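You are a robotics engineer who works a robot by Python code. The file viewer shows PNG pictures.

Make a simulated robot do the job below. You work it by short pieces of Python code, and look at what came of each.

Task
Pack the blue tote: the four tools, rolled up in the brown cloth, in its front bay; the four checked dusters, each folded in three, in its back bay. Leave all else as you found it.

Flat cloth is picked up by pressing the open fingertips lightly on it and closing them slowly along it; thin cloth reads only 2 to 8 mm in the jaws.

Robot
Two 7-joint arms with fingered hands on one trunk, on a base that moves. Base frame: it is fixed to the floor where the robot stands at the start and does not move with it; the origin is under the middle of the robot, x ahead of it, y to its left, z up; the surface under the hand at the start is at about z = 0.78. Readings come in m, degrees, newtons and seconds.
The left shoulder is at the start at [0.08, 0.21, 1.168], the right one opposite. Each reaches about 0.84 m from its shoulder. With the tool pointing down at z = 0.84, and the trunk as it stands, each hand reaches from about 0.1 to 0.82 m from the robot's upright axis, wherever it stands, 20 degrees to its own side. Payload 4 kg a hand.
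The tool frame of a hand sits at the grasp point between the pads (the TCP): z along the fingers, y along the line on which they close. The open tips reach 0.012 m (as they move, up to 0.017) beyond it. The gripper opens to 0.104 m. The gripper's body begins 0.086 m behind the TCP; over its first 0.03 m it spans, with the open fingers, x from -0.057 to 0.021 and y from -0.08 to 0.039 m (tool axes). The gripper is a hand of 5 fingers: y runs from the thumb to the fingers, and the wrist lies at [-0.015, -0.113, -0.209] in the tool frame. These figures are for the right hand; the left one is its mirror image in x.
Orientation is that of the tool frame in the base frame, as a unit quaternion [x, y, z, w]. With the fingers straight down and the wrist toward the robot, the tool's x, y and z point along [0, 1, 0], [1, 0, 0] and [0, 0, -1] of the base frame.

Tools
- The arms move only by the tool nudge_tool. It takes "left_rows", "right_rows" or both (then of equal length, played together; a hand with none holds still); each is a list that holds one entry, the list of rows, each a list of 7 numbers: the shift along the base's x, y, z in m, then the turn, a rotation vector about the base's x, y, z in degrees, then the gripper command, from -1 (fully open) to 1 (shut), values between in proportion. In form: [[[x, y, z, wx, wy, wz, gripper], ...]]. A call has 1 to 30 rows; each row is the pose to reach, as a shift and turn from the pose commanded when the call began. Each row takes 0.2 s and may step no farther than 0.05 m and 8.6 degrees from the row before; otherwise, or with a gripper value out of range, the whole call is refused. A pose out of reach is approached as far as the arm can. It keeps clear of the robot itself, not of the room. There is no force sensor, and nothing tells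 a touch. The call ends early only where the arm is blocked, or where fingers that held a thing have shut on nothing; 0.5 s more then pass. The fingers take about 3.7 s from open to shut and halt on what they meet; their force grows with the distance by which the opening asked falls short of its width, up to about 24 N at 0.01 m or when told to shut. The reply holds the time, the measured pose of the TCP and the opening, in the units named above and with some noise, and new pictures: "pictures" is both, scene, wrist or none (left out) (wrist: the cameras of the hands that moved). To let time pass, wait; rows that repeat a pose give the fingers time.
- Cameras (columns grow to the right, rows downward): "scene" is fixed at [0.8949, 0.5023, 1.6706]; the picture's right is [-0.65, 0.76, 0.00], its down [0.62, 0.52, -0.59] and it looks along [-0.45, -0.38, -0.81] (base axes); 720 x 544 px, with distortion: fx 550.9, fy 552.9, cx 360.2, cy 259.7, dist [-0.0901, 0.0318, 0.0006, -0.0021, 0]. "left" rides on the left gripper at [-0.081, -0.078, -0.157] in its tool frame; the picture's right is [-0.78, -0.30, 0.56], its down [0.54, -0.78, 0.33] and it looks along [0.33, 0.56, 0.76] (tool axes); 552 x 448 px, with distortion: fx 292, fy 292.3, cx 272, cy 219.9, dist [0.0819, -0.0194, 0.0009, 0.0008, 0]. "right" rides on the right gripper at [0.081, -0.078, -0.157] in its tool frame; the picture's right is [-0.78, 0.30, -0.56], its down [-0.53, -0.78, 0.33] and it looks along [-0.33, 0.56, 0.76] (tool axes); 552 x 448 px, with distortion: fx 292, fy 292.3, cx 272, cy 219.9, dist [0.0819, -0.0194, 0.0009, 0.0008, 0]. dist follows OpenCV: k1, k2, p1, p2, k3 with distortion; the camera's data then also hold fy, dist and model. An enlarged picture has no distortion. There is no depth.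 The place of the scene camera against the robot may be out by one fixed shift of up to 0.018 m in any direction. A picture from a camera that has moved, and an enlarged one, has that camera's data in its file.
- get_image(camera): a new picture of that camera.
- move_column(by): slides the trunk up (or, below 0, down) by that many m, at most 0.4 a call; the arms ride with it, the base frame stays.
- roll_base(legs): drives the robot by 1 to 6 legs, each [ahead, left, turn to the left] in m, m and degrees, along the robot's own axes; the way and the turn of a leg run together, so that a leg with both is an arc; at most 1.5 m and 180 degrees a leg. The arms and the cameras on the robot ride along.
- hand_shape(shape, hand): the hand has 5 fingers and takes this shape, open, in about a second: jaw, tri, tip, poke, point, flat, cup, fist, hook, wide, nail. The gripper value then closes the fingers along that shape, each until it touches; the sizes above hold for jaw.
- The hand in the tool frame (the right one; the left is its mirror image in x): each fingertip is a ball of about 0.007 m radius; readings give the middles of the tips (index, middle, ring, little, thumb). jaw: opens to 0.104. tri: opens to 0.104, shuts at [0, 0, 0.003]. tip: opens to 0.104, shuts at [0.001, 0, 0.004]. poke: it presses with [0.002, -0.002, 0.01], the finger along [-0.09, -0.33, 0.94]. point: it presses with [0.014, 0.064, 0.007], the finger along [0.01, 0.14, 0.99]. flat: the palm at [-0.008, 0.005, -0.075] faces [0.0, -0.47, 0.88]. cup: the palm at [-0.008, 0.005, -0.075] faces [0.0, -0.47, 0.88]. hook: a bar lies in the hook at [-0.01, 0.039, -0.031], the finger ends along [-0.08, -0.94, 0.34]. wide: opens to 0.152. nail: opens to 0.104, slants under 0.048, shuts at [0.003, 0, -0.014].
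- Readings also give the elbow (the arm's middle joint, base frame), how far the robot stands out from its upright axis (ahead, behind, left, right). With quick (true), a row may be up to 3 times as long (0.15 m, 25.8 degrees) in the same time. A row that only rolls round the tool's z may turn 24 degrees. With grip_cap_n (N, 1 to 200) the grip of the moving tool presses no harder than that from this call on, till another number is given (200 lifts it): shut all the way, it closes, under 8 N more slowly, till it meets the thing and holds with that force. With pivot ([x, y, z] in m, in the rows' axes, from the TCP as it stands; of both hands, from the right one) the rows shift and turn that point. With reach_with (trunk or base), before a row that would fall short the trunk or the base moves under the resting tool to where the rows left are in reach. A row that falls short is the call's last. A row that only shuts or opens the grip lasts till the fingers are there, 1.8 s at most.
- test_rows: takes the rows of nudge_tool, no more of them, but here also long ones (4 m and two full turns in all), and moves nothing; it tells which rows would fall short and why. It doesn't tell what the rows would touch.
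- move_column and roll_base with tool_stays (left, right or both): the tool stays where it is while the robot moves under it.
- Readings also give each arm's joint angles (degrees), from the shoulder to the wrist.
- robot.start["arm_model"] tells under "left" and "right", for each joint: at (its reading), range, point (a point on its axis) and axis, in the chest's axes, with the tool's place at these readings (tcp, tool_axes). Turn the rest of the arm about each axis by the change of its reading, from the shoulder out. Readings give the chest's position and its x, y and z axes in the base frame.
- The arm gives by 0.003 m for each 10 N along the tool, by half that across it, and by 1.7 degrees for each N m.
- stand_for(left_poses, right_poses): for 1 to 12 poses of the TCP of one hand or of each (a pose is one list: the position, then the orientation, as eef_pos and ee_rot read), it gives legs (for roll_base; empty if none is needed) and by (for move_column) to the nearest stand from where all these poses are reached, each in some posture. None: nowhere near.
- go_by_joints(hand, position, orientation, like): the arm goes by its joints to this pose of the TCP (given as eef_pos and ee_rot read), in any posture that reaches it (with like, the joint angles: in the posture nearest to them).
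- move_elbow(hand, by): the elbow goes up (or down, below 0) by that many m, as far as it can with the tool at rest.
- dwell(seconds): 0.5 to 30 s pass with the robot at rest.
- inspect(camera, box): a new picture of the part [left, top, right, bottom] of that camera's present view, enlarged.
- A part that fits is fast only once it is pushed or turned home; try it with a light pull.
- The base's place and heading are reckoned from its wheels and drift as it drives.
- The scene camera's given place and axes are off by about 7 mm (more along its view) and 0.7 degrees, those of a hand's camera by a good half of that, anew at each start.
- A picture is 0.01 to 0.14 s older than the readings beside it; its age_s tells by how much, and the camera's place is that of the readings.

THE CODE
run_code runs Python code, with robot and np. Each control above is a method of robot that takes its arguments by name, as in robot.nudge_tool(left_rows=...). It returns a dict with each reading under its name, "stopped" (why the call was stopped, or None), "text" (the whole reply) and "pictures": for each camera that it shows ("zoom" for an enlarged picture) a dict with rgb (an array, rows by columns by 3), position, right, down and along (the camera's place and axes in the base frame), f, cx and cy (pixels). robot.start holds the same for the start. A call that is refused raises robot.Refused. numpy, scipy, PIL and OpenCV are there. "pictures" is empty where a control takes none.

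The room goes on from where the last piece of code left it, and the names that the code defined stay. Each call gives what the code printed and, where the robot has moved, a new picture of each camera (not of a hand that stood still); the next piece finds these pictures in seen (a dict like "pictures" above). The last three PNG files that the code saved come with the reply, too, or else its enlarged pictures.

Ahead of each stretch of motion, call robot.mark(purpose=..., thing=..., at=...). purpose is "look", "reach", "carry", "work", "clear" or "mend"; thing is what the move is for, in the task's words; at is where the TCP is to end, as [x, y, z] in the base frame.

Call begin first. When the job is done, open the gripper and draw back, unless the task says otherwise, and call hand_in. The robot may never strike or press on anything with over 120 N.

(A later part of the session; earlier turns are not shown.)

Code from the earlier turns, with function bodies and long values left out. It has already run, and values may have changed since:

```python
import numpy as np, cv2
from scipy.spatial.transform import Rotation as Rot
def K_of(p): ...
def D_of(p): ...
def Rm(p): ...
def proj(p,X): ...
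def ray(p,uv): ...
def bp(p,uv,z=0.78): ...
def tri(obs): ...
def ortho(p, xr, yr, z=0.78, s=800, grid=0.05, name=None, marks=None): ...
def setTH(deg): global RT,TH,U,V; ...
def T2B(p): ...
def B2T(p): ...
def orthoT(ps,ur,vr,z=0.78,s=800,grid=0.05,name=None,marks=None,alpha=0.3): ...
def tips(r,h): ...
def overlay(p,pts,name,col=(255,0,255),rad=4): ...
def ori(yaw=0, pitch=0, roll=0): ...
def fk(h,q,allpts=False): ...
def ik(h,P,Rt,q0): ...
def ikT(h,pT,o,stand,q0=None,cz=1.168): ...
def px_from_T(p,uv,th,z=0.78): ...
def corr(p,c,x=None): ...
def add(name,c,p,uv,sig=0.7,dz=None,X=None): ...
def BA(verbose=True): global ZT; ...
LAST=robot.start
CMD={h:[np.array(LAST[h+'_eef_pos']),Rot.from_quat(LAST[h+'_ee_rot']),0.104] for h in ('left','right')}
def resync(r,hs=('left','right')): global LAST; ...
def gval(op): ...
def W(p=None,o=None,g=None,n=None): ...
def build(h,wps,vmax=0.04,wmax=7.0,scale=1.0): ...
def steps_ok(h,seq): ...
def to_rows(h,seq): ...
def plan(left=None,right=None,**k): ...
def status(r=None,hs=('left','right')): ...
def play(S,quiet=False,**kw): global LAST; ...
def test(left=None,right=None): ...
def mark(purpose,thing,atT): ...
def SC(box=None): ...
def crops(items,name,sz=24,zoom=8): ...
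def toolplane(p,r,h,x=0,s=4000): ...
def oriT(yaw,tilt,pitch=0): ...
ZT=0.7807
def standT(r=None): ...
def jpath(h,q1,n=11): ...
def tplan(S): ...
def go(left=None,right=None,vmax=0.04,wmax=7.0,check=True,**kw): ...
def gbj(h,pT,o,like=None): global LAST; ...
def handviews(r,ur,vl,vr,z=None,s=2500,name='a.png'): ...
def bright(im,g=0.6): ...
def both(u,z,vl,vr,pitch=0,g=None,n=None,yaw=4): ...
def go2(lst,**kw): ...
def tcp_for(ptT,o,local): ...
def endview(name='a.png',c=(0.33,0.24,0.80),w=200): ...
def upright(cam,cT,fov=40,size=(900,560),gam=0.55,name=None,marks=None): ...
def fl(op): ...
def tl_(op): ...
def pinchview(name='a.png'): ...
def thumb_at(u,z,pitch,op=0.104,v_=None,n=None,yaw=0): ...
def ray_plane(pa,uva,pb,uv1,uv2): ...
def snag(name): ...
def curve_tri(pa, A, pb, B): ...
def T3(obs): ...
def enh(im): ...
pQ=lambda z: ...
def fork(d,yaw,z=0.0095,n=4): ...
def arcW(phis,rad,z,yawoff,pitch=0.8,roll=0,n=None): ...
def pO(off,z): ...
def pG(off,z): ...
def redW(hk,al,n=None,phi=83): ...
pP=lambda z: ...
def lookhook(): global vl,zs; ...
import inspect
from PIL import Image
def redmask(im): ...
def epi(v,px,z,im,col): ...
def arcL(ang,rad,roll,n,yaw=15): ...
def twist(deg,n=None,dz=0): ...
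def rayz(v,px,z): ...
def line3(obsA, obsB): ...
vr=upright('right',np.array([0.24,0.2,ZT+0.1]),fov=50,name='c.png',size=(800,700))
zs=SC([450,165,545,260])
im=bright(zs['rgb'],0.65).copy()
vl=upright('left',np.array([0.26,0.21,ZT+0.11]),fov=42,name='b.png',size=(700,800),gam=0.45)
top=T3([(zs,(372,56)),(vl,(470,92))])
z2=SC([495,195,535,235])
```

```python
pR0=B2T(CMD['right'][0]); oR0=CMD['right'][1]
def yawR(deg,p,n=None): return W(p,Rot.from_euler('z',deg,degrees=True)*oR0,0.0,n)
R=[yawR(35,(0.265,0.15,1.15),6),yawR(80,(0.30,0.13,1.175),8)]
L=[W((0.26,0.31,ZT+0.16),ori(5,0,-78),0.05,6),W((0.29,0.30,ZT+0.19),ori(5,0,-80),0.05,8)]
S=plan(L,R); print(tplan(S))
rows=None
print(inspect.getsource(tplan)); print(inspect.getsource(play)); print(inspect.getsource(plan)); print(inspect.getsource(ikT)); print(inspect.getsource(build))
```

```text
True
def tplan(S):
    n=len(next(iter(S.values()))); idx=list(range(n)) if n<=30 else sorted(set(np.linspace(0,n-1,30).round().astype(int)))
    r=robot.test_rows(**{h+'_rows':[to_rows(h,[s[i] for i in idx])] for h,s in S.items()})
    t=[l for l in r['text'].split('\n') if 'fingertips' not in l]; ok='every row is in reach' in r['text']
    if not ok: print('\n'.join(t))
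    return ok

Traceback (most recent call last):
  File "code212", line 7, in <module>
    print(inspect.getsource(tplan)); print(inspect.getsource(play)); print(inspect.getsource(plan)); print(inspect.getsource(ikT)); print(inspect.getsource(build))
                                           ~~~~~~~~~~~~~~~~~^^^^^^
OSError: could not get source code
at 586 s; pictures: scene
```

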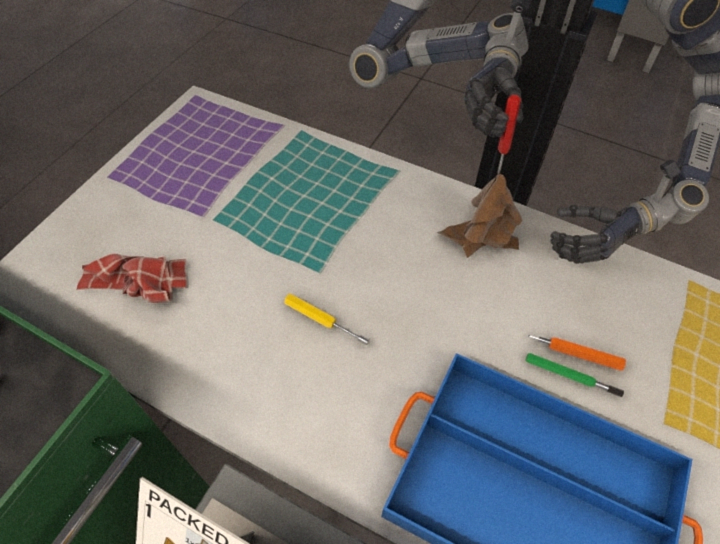

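```python
mark('mend','near left corner of the brown cloth',L[-1]['p'])
r=go(left=L,right=R); status(r)
ps=SC(); c=proj(ps,T2B(np.array([[0.29,0.14,ZT+0.15]])))[0]
zs=SC([int(c[0]-70),int(c[1]-60),int(c[0]+70),int(c[1]+60)]); Image.fromarray(bright(zs['rgb'],0.65)).save('a.png')
vl=upright('left',np.array([0.29,0.15,ZT+0.17]),fov=55,name='b.png',size=(700,800),gam=0.45)
```

```text
left T [0.2902 0.3    0.9707] err mm [0.2 0.  0. ] deg 0.1 op 0.0485 q [-69. -42.  65. 101. 125. -42. -10.] elb [-0.14  0.53  1.02] tipz [0.1958 0.1784 0.1633 0.1498 0.1896]
right T [0.3002 0.13   1.1755] err mm [ 0.2 -0.   0.5] deg 0.5 op 0.0126 q [ 51.  64. -77.  92. 142. -56.  13.] elb [ 0.11 -0.29  1.1 ] tipz [0.4006 0.384  0.367  0.3532 0.3955]
left T [0.2902 0.3    0.9707] err mm [0.2 0.  0. ] deg 0.1 op 0.0485 q [-69. -42.  65. 101. 125. -42. -10.] elb [-0.14  0.53  1.02] tipz [0.1958 0.1784 0.1633 0.1498 0.1896]
right T [0.3002 0.13   1.1755] err mm [ 0.2 -0.   0.5] deg 0.5 op 0.0126 q [ 51.  64. -77.  92. 142. -56.  13.] elb [ 0.11 -0.29  1.1 ] tipz [0.4006 0.384  0.367  0.3532 0.3955]
at 590 s; pictures: scene, right, left, a.png, b.png
```

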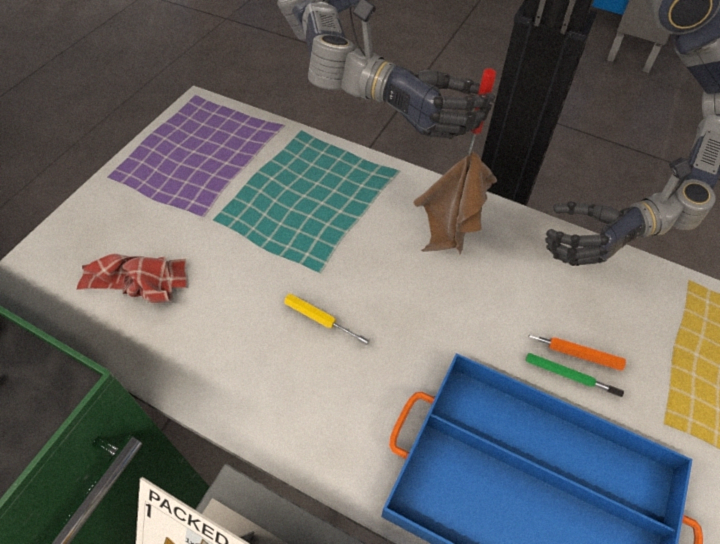

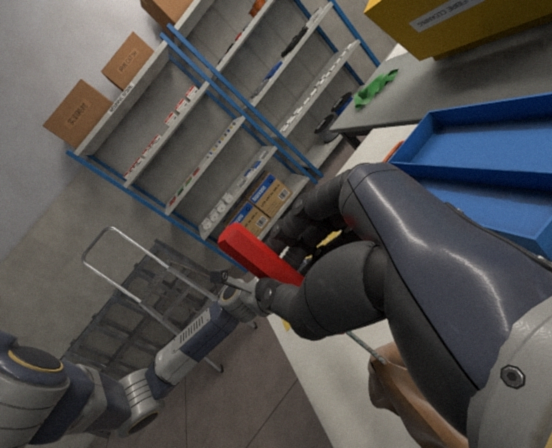

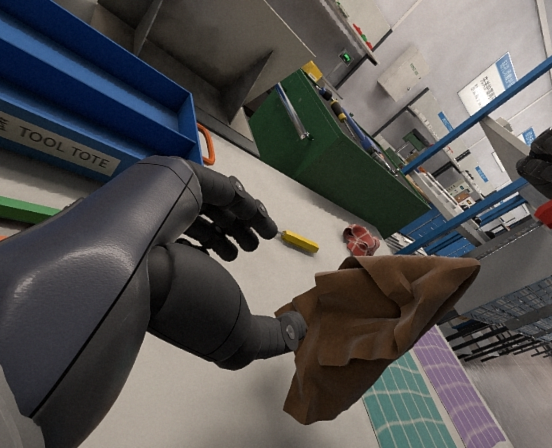

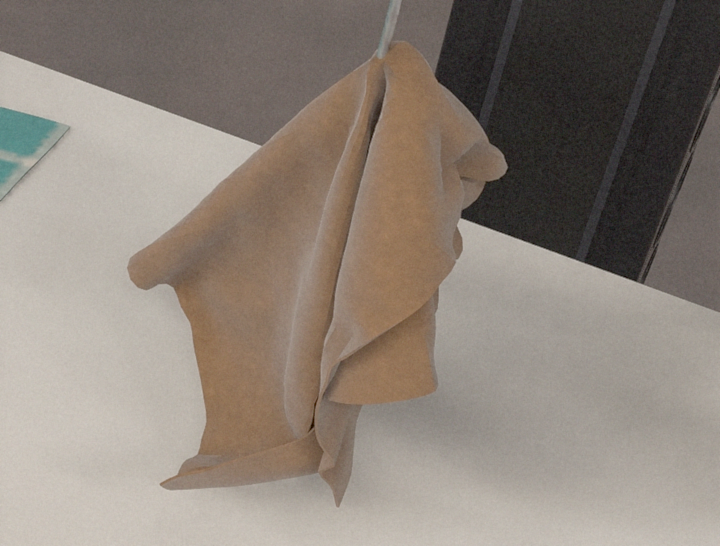

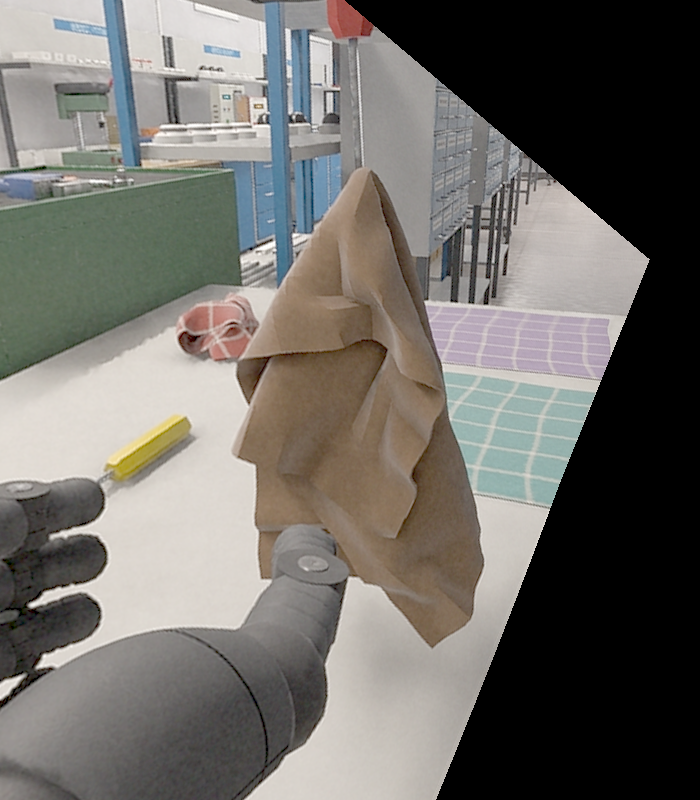

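```python
top=T3([(zs,(392,42)),(vl,(365,168))]); print('top',top)
A_=[(338,507),(162,486),(437,385),(505,165),(455,265),(340,360),(130,265),(440,300),(462,245),(330,400),(322,472)]
B_=[(395,540),(233,455),(262,578),(432,648),(440,390),(378,345),(238,360),(256,527),(255,463),(415,495),(482,560)]
for a_ in A_:
    for b_ in B_:
        X,res=T3([(zs,a_),(vl,b_)])
        if res[0]<0.003 and X[2]>-0.005: print(a_,b_,X,res,'dist',np.linalg.norm(X-top[0]).round(3))
vl2=upright('left',np.array([0.27,0.16,ZT+0.13]),fov=30,name='b.png',size=(800,800),gam=0.4)
```

```text
top (array([0.2887, 0.1318, 0.2726]), array([0.0003, 0.0003]))
(338, 507) (262, 578) [0.3358 0.1634 0.0654] [0.0009 0.0009] dist 0.215
(162, 486) (233, 455) [0.3836 0.1001 0.0988] [0.0024 0.0024] dist 0.201
(437, 385) (233, 455) [0.3319 0.1889 0.1542] [0.0007 0.0007] dist 0.138
(437, 385) (432, 648) [0.2418 0.1746 0.0531] [0.0022 0.0022] dist 0.228
(437, 385) (255, 463) [0.3245 0.1866 0.1483] [0.0016 0.0016] dist 0.14
(505, 165) (440, 390) [0.2435 0.1771 0.1912] [0.0004 0.0004] dist 0.104
(505, 165) (378, 345) [0.267  0.1811 0.2109] [0.0019 0.0019] dist 0.082
(455, 265) (415, 495) [0.2527 0.1706 0.1371] [0.0001 0.0001] dist 0.145
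(455, 265) (482, 560) [0.2216 0.1657 0.1049] [0.0005 0.0005] dist 0.184
(440, 300) (238, 360) [0.33   0.1809 0.197 ] [0.0012 0.0012] dist 0.099
(330, 400) (432, 648) [0.246  0.1326 0.0173] [0.0013 0.0013] dist 0.259
(330, 400) (255, 463) [0.3395 0.1515 0.1302] [0.0015 0.0015] dist 0.152
(322, 472) (256, 527) [0.3418 0.1546 0.0909] [0.0008 0.0008] dist 0.191
at 590 s; pictures: b.png
```

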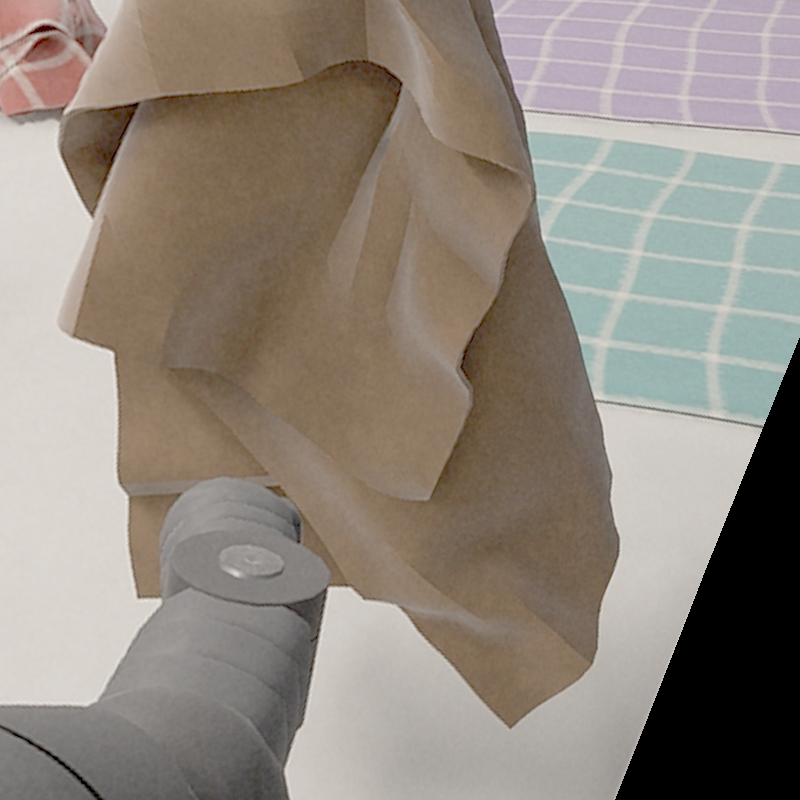

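```python
R=[yawR(30,(0.30,0.13,1.175),8)]
L=[W((0.235,0.275,ZT+0.125),ori(22,0,-75),0.045,8)]
mark('mend','near left corner of the brown cloth',L[-1]['p'])
r=go(left=L,right=R); status(r)
ps=SC(); c=proj(ps,T2B(np.array([[0.29,0.16,ZT+0.13]])))[0]
zs=SC([int(c[0]-56),int(c[1]-45),int(c[0]+56),int(c[1]+45)]); Image.fromarray(bright(zs['rgb'],0.65)).save('a.png')
vl=upright('left',np.array([0.29,0.18,ZT+0.13]),fov=50,name='b.png',size=(800,800),gam=0.45)
```

```text
left T [0.2348 0.2756 0.9057] err mm [-0.2  0.6  0. ] deg 0.2 op 0.0455 q [-31. -42.  27. 108. 123. -26. -30.] elb [-0.24  0.45  1.03] tipz [0.1303 0.1133 0.0995 0.0871 0.1245]
right T [0.2998 0.1299 1.1752] err mm [-0.2 -0.1  0.2] deg 0.2 op 0.0129 q [  55.  100. -115.  134.  145.   44.   30.] elb [ 0.11 -0.32  1.3 ] tipz [0.3982 0.3837 0.3666 0.3529 0.3951]
left T [0.2348 0.2756 0.9057] err mm [-0.2  0.6  0. ] deg 0.2 op 0.0455 q [-31. -42.  27. 108. 123. -26. -30.] elb [-0.24  0.45  1.03] tipz [0.1303 0.1133 0.0995 0.0871 0.1245]
right T [0.2998 0.1299 1.1752] err mm [-0.2 -0.1  0.2] deg 0.2 op 0.0129 q [  55.  100. -115.  134.  145.   44.   30.] elb [ 0.11 -0.32  1.3 ] tipz [0.3982 0.3837 0.3666 0.3529 0.3951]
at 594 s; pictures: scene, right, left, a.png, b.png
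```

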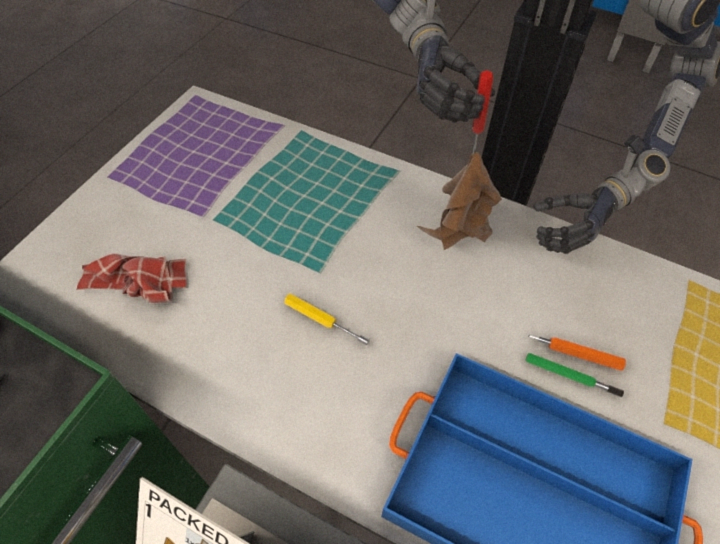

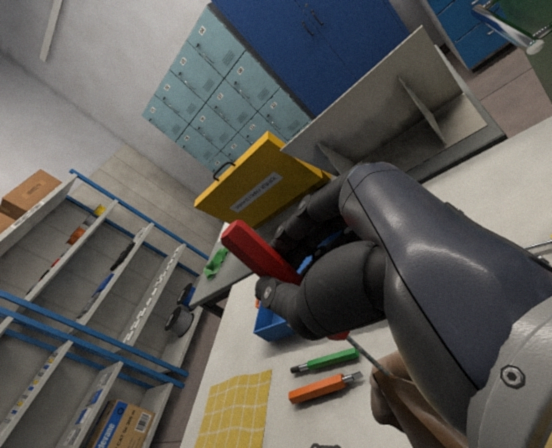

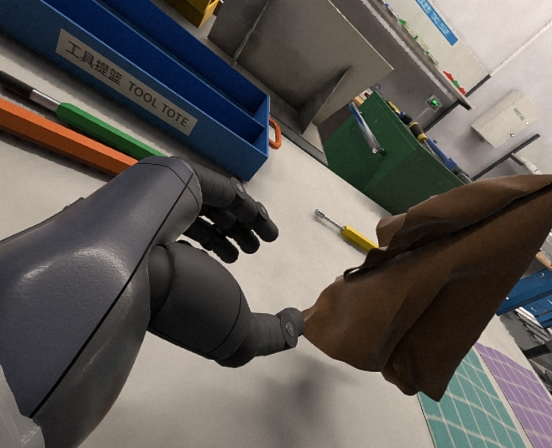

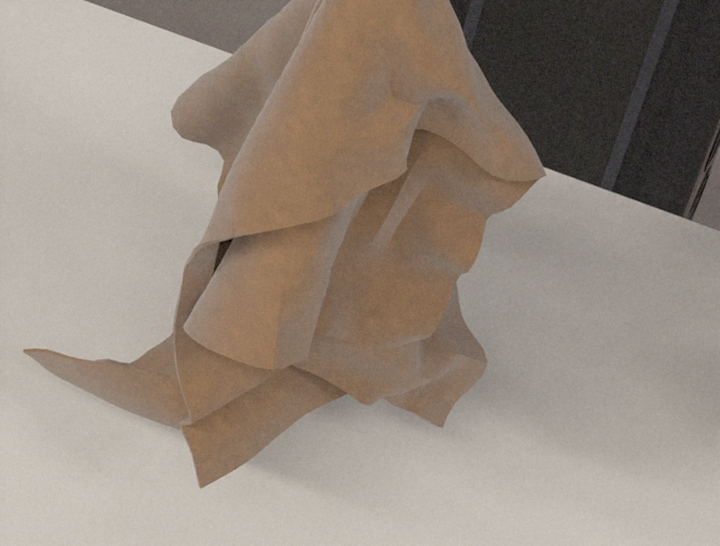

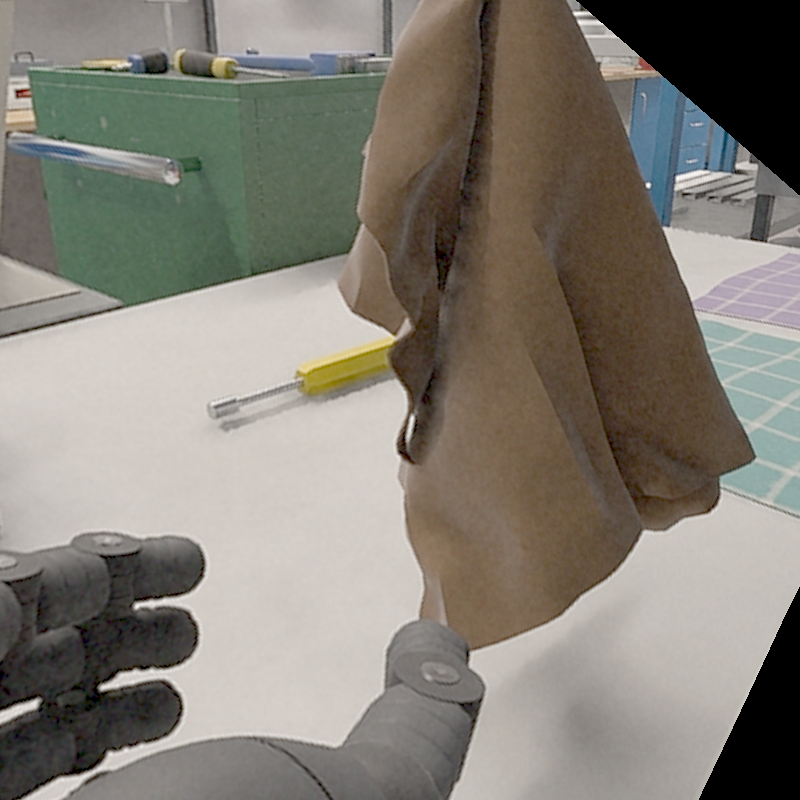

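```python
for a_,b_ in [((372,403),(412,462)),((422,368),(398,445)),((425,340),(412,405)),((456,282),(390,355)),((470,268),(410,325)),((545,177),(358,210)),((443,427),(440,650)),((486,362),(470,650))]:
    print(a_,b_,T3([(zs,a_),(vl,b_)]))
print(B2T(np.array(vl['position'])))
vl2=upright('left',np.array([0.285,0.18,ZT+0.12]),fov=18,name='b.png',size=(700,700),gam=0.4)
```

```text
(372, 403) (412, 462) (array([0.3005, 0.1709, 0.0964]), array([0.0065, 0.0065]))
(422, 368) (398, 445) (array([0.2938, 0.1828, 0.1108]), array([0.0047, 0.0047]))
(425, 340) (412, 405) (array([0.2922, 0.18  , 0.1237]), array([0.0065, 0.0065]))
(456, 282) (390, 355) (array([0.2902, 0.1867, 0.1461]), array([0.002, 0.002]))
(470, 268) (410, 325) (array([0.2865, 0.1865, 0.1543]), array([0.0059, 0.0059]))
(545, 177) (358, 210) (array([0.2852, 0.2024, 0.1942]), array([0.0007, 0.0007]))
(443, 427) (440, 650) (array([0.2637, 0.1919, 0.0499]), array([0.0028, 0.0028]))
(486, 362) (470, 650) (array([0.2453, 0.1977, 0.065 ]), array([0.0014, 0.0014]))
[0.1161 0.3631 1.0213]
at 594 s; pictures: b.png
```

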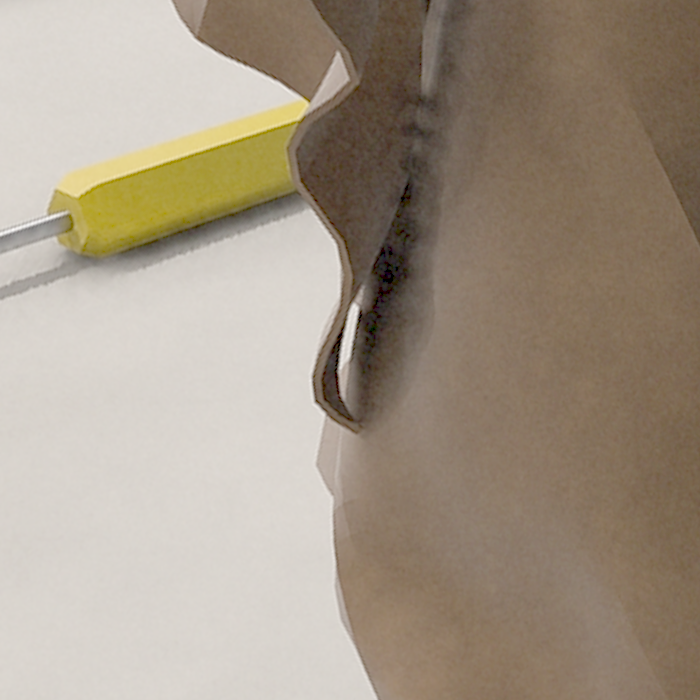

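```python
R=[yawR(30,(0.30,0.13,1.195),5)]
L=[W((0.225,0.245,ZT+0.095),ori(30,0,-60),0.045,5)]
mark('mend','corner of the brown cloth',L[-1]['p'])
r=go(left=L,right=R); status(r,['left'])
ps=SC(); c=proj(ps,T2B(np.array([[0.26,0.19,ZT+0.09]])))[0]
zs=SC([int(c[0]-40),int(c[1]-30),int(c[0]+40),int(c[1]+30)]); Image.fromarray(bright(zs['rgb'],0.65)).save('a.png')
vl=upright('left',np.array([0.26,0.19,ZT+0.085]),fov=40,name='b.png',size=(800,800),gam=0.45)
```

```text
left T [0.2239 0.2446 0.8759] err mm [-1.1 -0.4  0.2] deg 0.3 op 0.0455 q [-51. -48.  15. 116. 119.  16. -29.] elb [-0.2   0.53  1.05] tipz [0.0987 0.0836 0.0724 0.0643 0.094 ]
right T [0.3    0.1302 1.1955] err mm [-0.   0.2  0.5] deg 0.2 op 0.0129 q [  57.  100. -109.  135.  153.   40.   25.] elb [ 0.1  -0.33  1.3 ] tipz [0.4188 0.404  0.3882 0.3732 0.4154]
left T [0.2239 0.2446 0.8759] err mm [-1.1 -0.4  0.2] deg 0.3 op 0.0455 q [-51. -48.  15. 116. 119.  16. -29.] elb [-0.2   0.53  1.05] tipz [0.0987 0.0836 0.0724 0.0643 0.094 ]
at 595 s; pictures: scene, right, left, a.png, b.png
```

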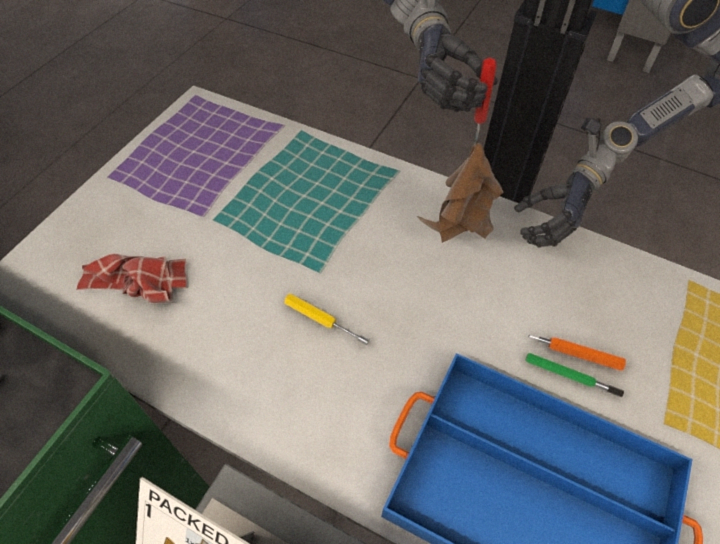

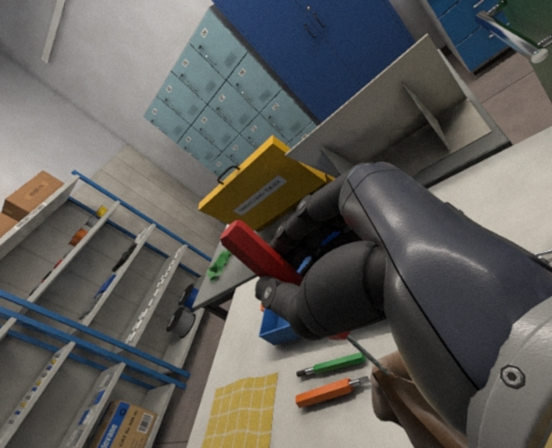

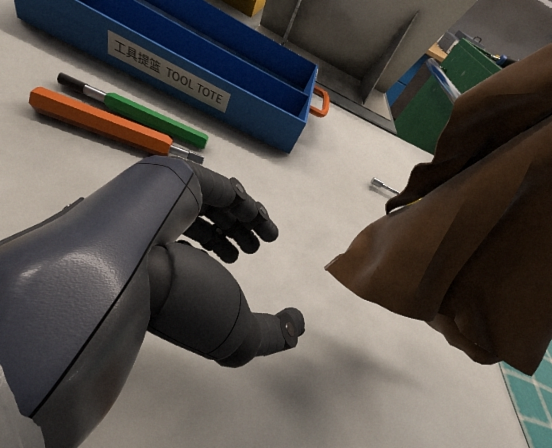

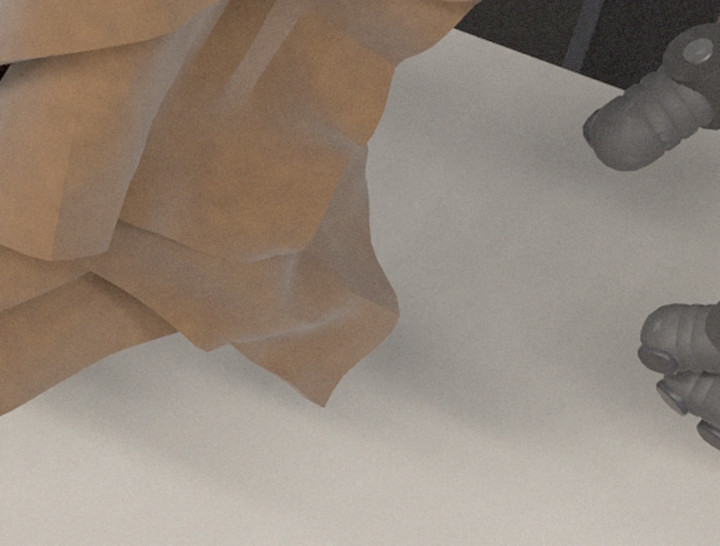

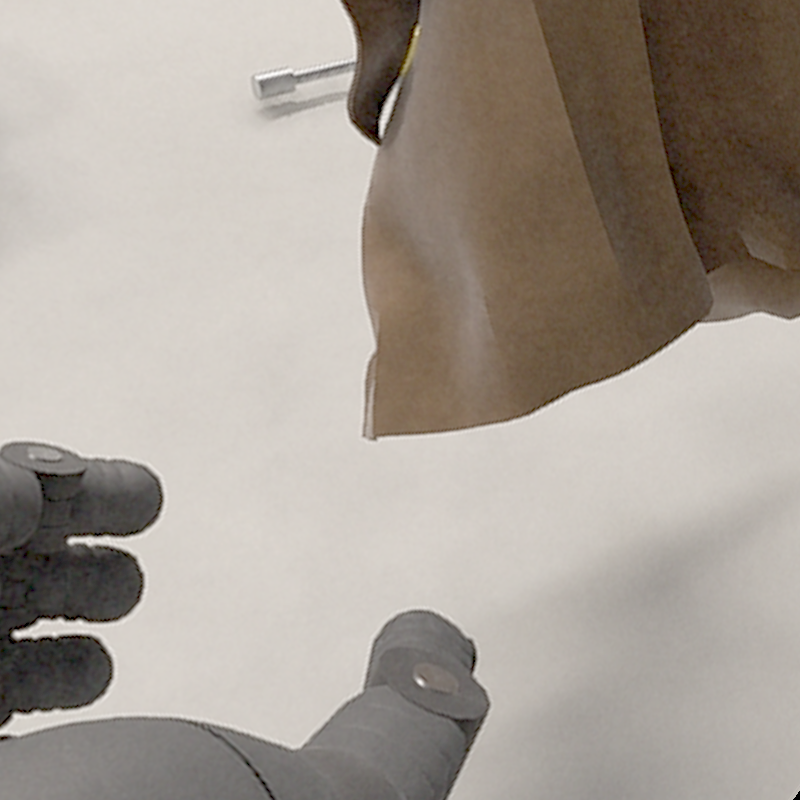

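```python
for a_,b_ in [((399,315),(376,436)),((325,406),(366,436)),((207,351),(376,350)),((372,240),(530,413)),((305,248),(380,140))]:
    print(a_,b_,T3([(zs,a_),(vl,b_)]))
print(B2T(tips(LAST,'left'))-[0,0,ZT])
```

```text
(399, 315) (376, 436) (array([0.2571, 0.1992, 0.0807]), array([0.0012, 0.0012]))
(325, 406) (366, 436) (array([0.2741, 0.1918, 0.0635]), array([0.0014, 0.0014]))
(207, 351) (376, 350) (array([0.2869, 0.1726, 0.0767]), array([0.0064, 0.0064]))
(372, 240) (530, 413) (array([0.2399, 0.1807, 0.0869]), array([0.0087, 0.0087]))
(305, 248) (380, 140) (array([0.2897, 0.1789, 0.1285]), array([0.003, 0.003]))
[[0.2525 0.2533 0.0987]
 [0.2487 0.2615 0.0836]
 [0.2438 0.2722 0.0724]
 [0.2359 0.2876 0.0643]
 [0.1981 0.2262 0.094 ]]
at 595 s; pictures: none, as the robot has not moved
```

```python
pC=np.array([0.267,0.188,ZT+0.078]); oC=ori(30,0,-60)
mark('reach','corner of the brown cloth',pC)
r=go(left=[W((0.25,0.215,ZT+0.08),oC,0.04,2),W(pC,oC,0.036,2),W(pC,oC,0.0,6)],grip_cap_n=16); status(r,['left'])
zs=SC([int(c[0]-40),int(c[1]-30),int(c[0]+40),int(c[1]+30)]); Image.fromarray(bright(zs['rgb'],0.65)).save('a.png')
vl=upright('left',pC,fov=40,name='b.png',size=(800,600),gam=0.45)
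```

```text
left T [0.2659 0.1878 0.859 ] err mm [-1.1 -0.2  0.3] deg 0.3 op 0.0074 q [-62. -33.  18. 109. 128.  26. -39.] elb [-0.14  0.5   1.  ] tipz [0.0812 0.0677 0.0543 0.0477 0.0799]
left T [0.2659 0.1878 0.859 ] err mm [-1.1 -0.2  0.3] deg 0.3 op 0.0074 q [-62. -33.  18. 109. 128.  26. -39.] elb [-0.14  0.5   1.  ] tipz [0.0812 0.0677 0.0543 0.0477 0.0799]
at 600 s; pictures: scene, left, a.png, b.png
```

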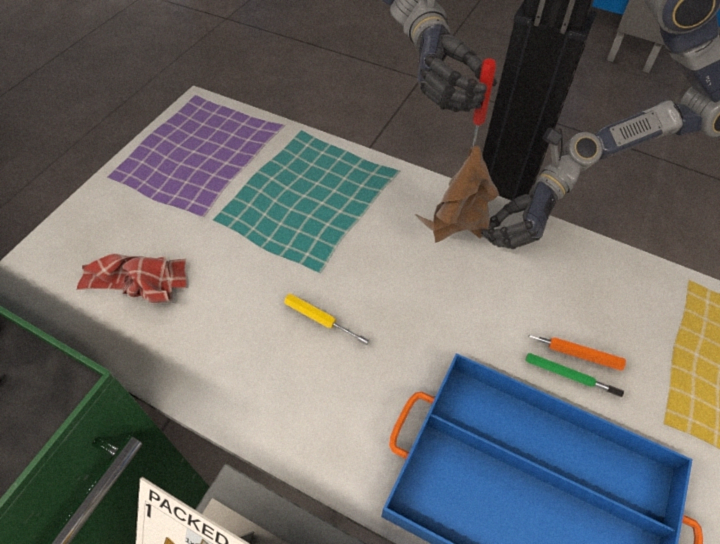

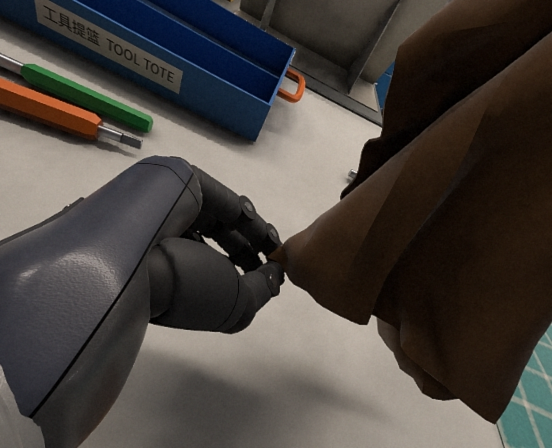

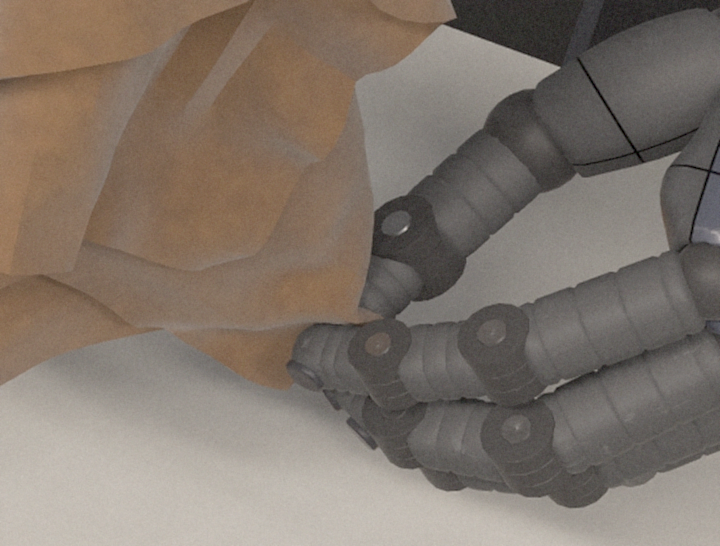

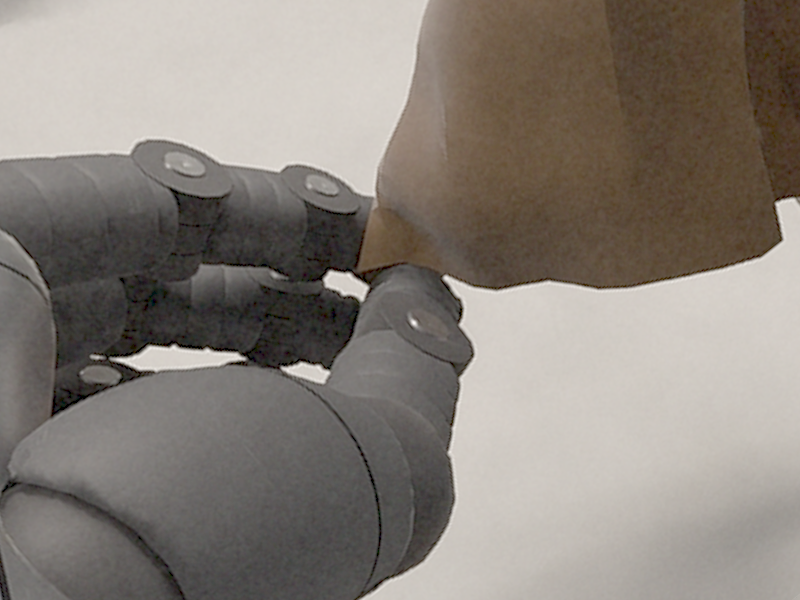

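```python
zs=SC([440,45,530,160]); Image.fromarray(bright(zs['rgb'],0.8)).save('a.png')
zr=corr(robot.inspect(camera='right',box=[200,200,410,400])['pictures']['zoom'],'right'); Image.fromarray(bright(zr['rgb'],0.6)).save('b.png')
```

```text
at 600 s; pictures: a.png, b.png
```

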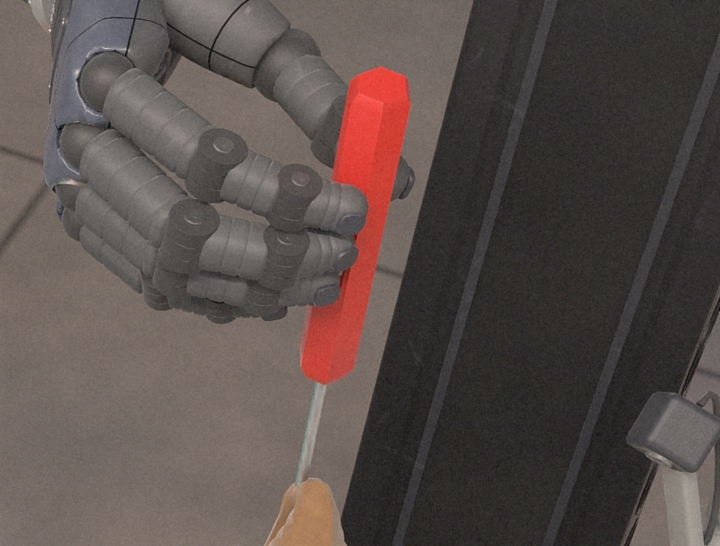

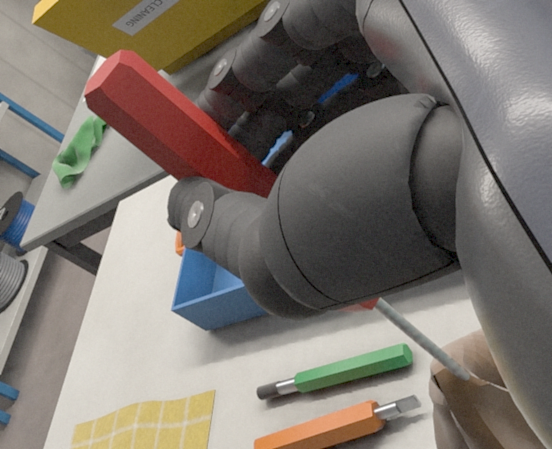

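```python
tT,r1=T3([(zs,(378,84)),(zr,(103,72))]); tB,r2=T3([(zs,(320,385)),(zr,(378,303))]); tH,r3=T3([(zs,(299,490)),(zr,(468,377))])
print(tT,r1,tB,r2,tH,r3,np.linalg.norm(tT-tB),np.linalg.norm(tT-tH))
Rr=Rot.from_quat(LAST['right_ee_rot']); pr_=np.array(LAST['right_eef_pos'])
loc=lambda X: Rr.inv().apply(T2B(X+[0,0,ZT])-pr_)
print(loc(tT),loc(tB),loc(tH)); print(LAST['right_fingertips'])
```

```text
[0.3049 0.1304 0.4546] [0.0016 0.0016] [0.2943 0.131  0.3336] [0.0019 0.0019] [0.29   0.1309 0.283 ] [0.0022 0.0022] 0.12146489204704378 0.17224639328589725
[ 0.0403  0.0055 -0.0013] [-0.0801 -0.0082  0.0067] [-0.1305 -0.0137  0.0097]
[[0.0039, 0.016, 0.0042], [-0.0109, 0.013, 0.0031], [-0.0269, 0.0119, 0.0025], [-0.043, 0.0114, -0.0118], [0.0005, -0.0122, 0.002]]
at 600 s; pictures: none, as the robot has not moved
```

```python
LR=0.13
R=[redW((0.297,0.125,ZT+0.235),70,5,phi=90),redW((0.31,0.11,ZT+0.13),38,7,phi=120),redW((0.305,0.10,ZT+0.045),6,6,phi=146),redW((0.30,0.10,ZT+0.014),-3.5,4,phi=150),redW((0.30,0.10,ZT+0.0055),-3.5,2,phi=150)]
print([ (w['p']-[0,0,ZT]).round(4) for w in R])
L=[W((0.31,0.25,ZT+0.13),ori(15,0,-60),0.0,5),W((0.36,0.26,ZT+0.17),ori(5,0,-55),0.0,7),W((0.365,0.245,ZT+0.16),ori(0,0,-50),0.0,12)]
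S=plan(L,R); print(tplan(S))
rr=robot.test_rows(right_rows=[to_rows('right',S['right'])]); print(rr['text'][:1500])
```

```text
[array([0.297 , 0.1695, 0.3592]), array([0.2588, 0.1987, 0.212 ]), array([0.1978, 0.1723, 0.0606]), array([0.1876, 0.1649, 0.0081]), array([ 0.1876,  0.1649, -0.0004])]
left hand would fall short: row 8, 9, 10, 11, 12, 13, 14, 15, 16, 17, 18, 19, 20, 21, 22, 23, 24 (row 8: joint 2, 5 at its end (1 is at the shoulder); short by 0.005 m and 1.0 degrees; another posture of the arm reaches the last pose; with reach_with the robot looks for a place from which the rows are in reach)
right hand would fall short: row 4, 5, 6, 7, 8, 9, 10, 11, 12, 13, 17, 18, 19, 20, 21, 22, 23, 24 (row 4: the arm would meet the robot's body; short by 0.011 m and 3.0 degrees; another posture of the arm reaches the last pose; with reach_with the robot looks for a place from which the rows are in reach)
False
right hand would fall short: row 4, 5, 6, 7, 8, 9, 10, 11, 12, 13, 17, 18, 19, 20, 21, 22, 23, 24 (row 4: the arm would meet the robot's body; short by 0.011 m and 3.0 degrees; another posture of the arm reaches the last pose; with reach_with the robot looks for a place from which the rows are in reach)
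right fingertips at the last pose, as now bent (base frame): [[0.148, 0.218, 0.777], [0.162, 0.213, 0.778], [0.176, 0.207, 0.78], [0.189, 0.201, 0.795], [0.143, 0.191, 0.778]]
at 600 s; pictures: scene
```

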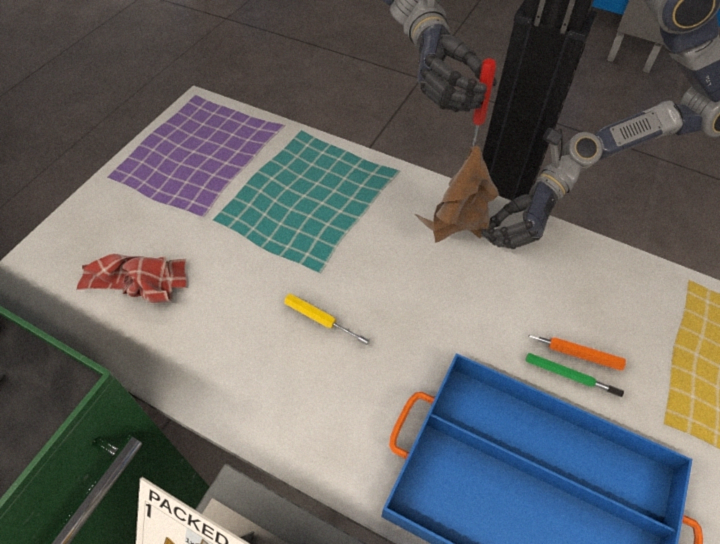

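```python
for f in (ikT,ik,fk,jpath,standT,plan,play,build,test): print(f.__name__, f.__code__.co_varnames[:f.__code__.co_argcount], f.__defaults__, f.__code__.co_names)
for h in ('left','right'): print(h,[j['range'] for j in robot.start['arm_model'][h]['joints']] if 'joints' in robot.start['arm_model'][h] else robot.start['arm_model'][h])
print({k:v for k,v in LAST.items() if k not in ('text','pictures')})
```

```text
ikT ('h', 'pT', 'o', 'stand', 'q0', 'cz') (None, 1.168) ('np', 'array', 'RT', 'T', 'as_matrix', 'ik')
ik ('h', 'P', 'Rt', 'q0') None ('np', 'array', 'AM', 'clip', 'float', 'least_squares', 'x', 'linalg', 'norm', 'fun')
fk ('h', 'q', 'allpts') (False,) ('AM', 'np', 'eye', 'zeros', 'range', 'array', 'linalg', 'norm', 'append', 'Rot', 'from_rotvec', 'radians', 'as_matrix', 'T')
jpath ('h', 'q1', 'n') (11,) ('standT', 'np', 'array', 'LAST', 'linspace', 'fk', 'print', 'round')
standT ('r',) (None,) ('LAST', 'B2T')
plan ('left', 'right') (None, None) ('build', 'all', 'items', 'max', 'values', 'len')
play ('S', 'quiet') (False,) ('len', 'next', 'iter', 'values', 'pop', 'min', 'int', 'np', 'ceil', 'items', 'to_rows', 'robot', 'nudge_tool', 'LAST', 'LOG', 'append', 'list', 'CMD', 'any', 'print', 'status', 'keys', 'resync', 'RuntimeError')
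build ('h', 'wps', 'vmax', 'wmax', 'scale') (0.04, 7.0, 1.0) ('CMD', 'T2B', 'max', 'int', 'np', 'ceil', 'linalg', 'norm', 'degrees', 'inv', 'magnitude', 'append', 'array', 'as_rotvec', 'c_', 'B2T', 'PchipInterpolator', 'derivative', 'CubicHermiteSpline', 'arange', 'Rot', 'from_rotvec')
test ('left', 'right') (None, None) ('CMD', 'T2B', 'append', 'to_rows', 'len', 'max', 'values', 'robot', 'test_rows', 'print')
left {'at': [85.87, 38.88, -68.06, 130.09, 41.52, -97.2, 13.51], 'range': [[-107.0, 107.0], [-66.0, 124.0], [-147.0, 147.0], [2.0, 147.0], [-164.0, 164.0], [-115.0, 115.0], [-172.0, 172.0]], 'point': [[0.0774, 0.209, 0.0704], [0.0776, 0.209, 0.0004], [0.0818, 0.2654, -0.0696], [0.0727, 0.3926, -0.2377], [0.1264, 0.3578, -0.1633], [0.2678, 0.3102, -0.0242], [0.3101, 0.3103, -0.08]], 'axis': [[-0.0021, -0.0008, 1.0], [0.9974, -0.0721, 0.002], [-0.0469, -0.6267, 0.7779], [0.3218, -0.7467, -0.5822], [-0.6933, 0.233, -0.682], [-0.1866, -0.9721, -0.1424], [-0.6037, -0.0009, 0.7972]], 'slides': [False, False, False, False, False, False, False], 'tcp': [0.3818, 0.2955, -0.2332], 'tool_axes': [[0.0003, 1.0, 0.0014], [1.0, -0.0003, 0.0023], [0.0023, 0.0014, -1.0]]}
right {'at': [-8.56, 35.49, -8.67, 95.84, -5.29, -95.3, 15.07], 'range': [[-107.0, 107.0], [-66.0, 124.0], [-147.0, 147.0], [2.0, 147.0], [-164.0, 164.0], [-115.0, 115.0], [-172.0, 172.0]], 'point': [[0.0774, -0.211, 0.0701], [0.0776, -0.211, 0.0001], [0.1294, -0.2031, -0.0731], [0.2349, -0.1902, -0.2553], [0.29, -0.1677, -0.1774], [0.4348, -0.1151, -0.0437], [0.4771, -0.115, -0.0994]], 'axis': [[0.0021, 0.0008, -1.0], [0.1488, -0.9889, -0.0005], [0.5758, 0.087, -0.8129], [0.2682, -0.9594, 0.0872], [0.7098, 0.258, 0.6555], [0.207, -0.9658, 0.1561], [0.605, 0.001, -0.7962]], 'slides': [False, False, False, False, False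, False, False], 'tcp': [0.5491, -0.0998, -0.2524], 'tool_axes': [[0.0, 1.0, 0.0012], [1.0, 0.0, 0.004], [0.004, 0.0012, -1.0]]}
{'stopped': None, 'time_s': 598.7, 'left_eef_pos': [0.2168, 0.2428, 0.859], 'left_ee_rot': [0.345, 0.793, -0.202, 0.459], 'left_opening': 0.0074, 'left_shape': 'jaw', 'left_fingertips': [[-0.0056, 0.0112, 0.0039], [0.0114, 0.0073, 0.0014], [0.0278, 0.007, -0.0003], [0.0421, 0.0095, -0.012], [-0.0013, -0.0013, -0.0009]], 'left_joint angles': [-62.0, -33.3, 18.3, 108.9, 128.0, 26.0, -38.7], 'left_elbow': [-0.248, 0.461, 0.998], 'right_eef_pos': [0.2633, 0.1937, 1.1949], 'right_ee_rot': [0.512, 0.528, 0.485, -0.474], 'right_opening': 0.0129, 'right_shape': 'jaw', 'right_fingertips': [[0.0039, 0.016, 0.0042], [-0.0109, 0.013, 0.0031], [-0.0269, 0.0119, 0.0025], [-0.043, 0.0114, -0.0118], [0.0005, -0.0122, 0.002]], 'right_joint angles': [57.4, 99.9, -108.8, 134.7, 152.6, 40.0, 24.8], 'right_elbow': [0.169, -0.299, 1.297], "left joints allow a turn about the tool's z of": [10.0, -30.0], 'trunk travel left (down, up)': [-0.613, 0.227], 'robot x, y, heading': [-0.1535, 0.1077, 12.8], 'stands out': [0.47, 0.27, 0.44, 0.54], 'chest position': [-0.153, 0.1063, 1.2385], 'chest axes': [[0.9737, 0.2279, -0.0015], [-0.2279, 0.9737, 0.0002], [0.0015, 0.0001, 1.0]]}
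at 600 s; pictures: none, as the robot has not moved
```

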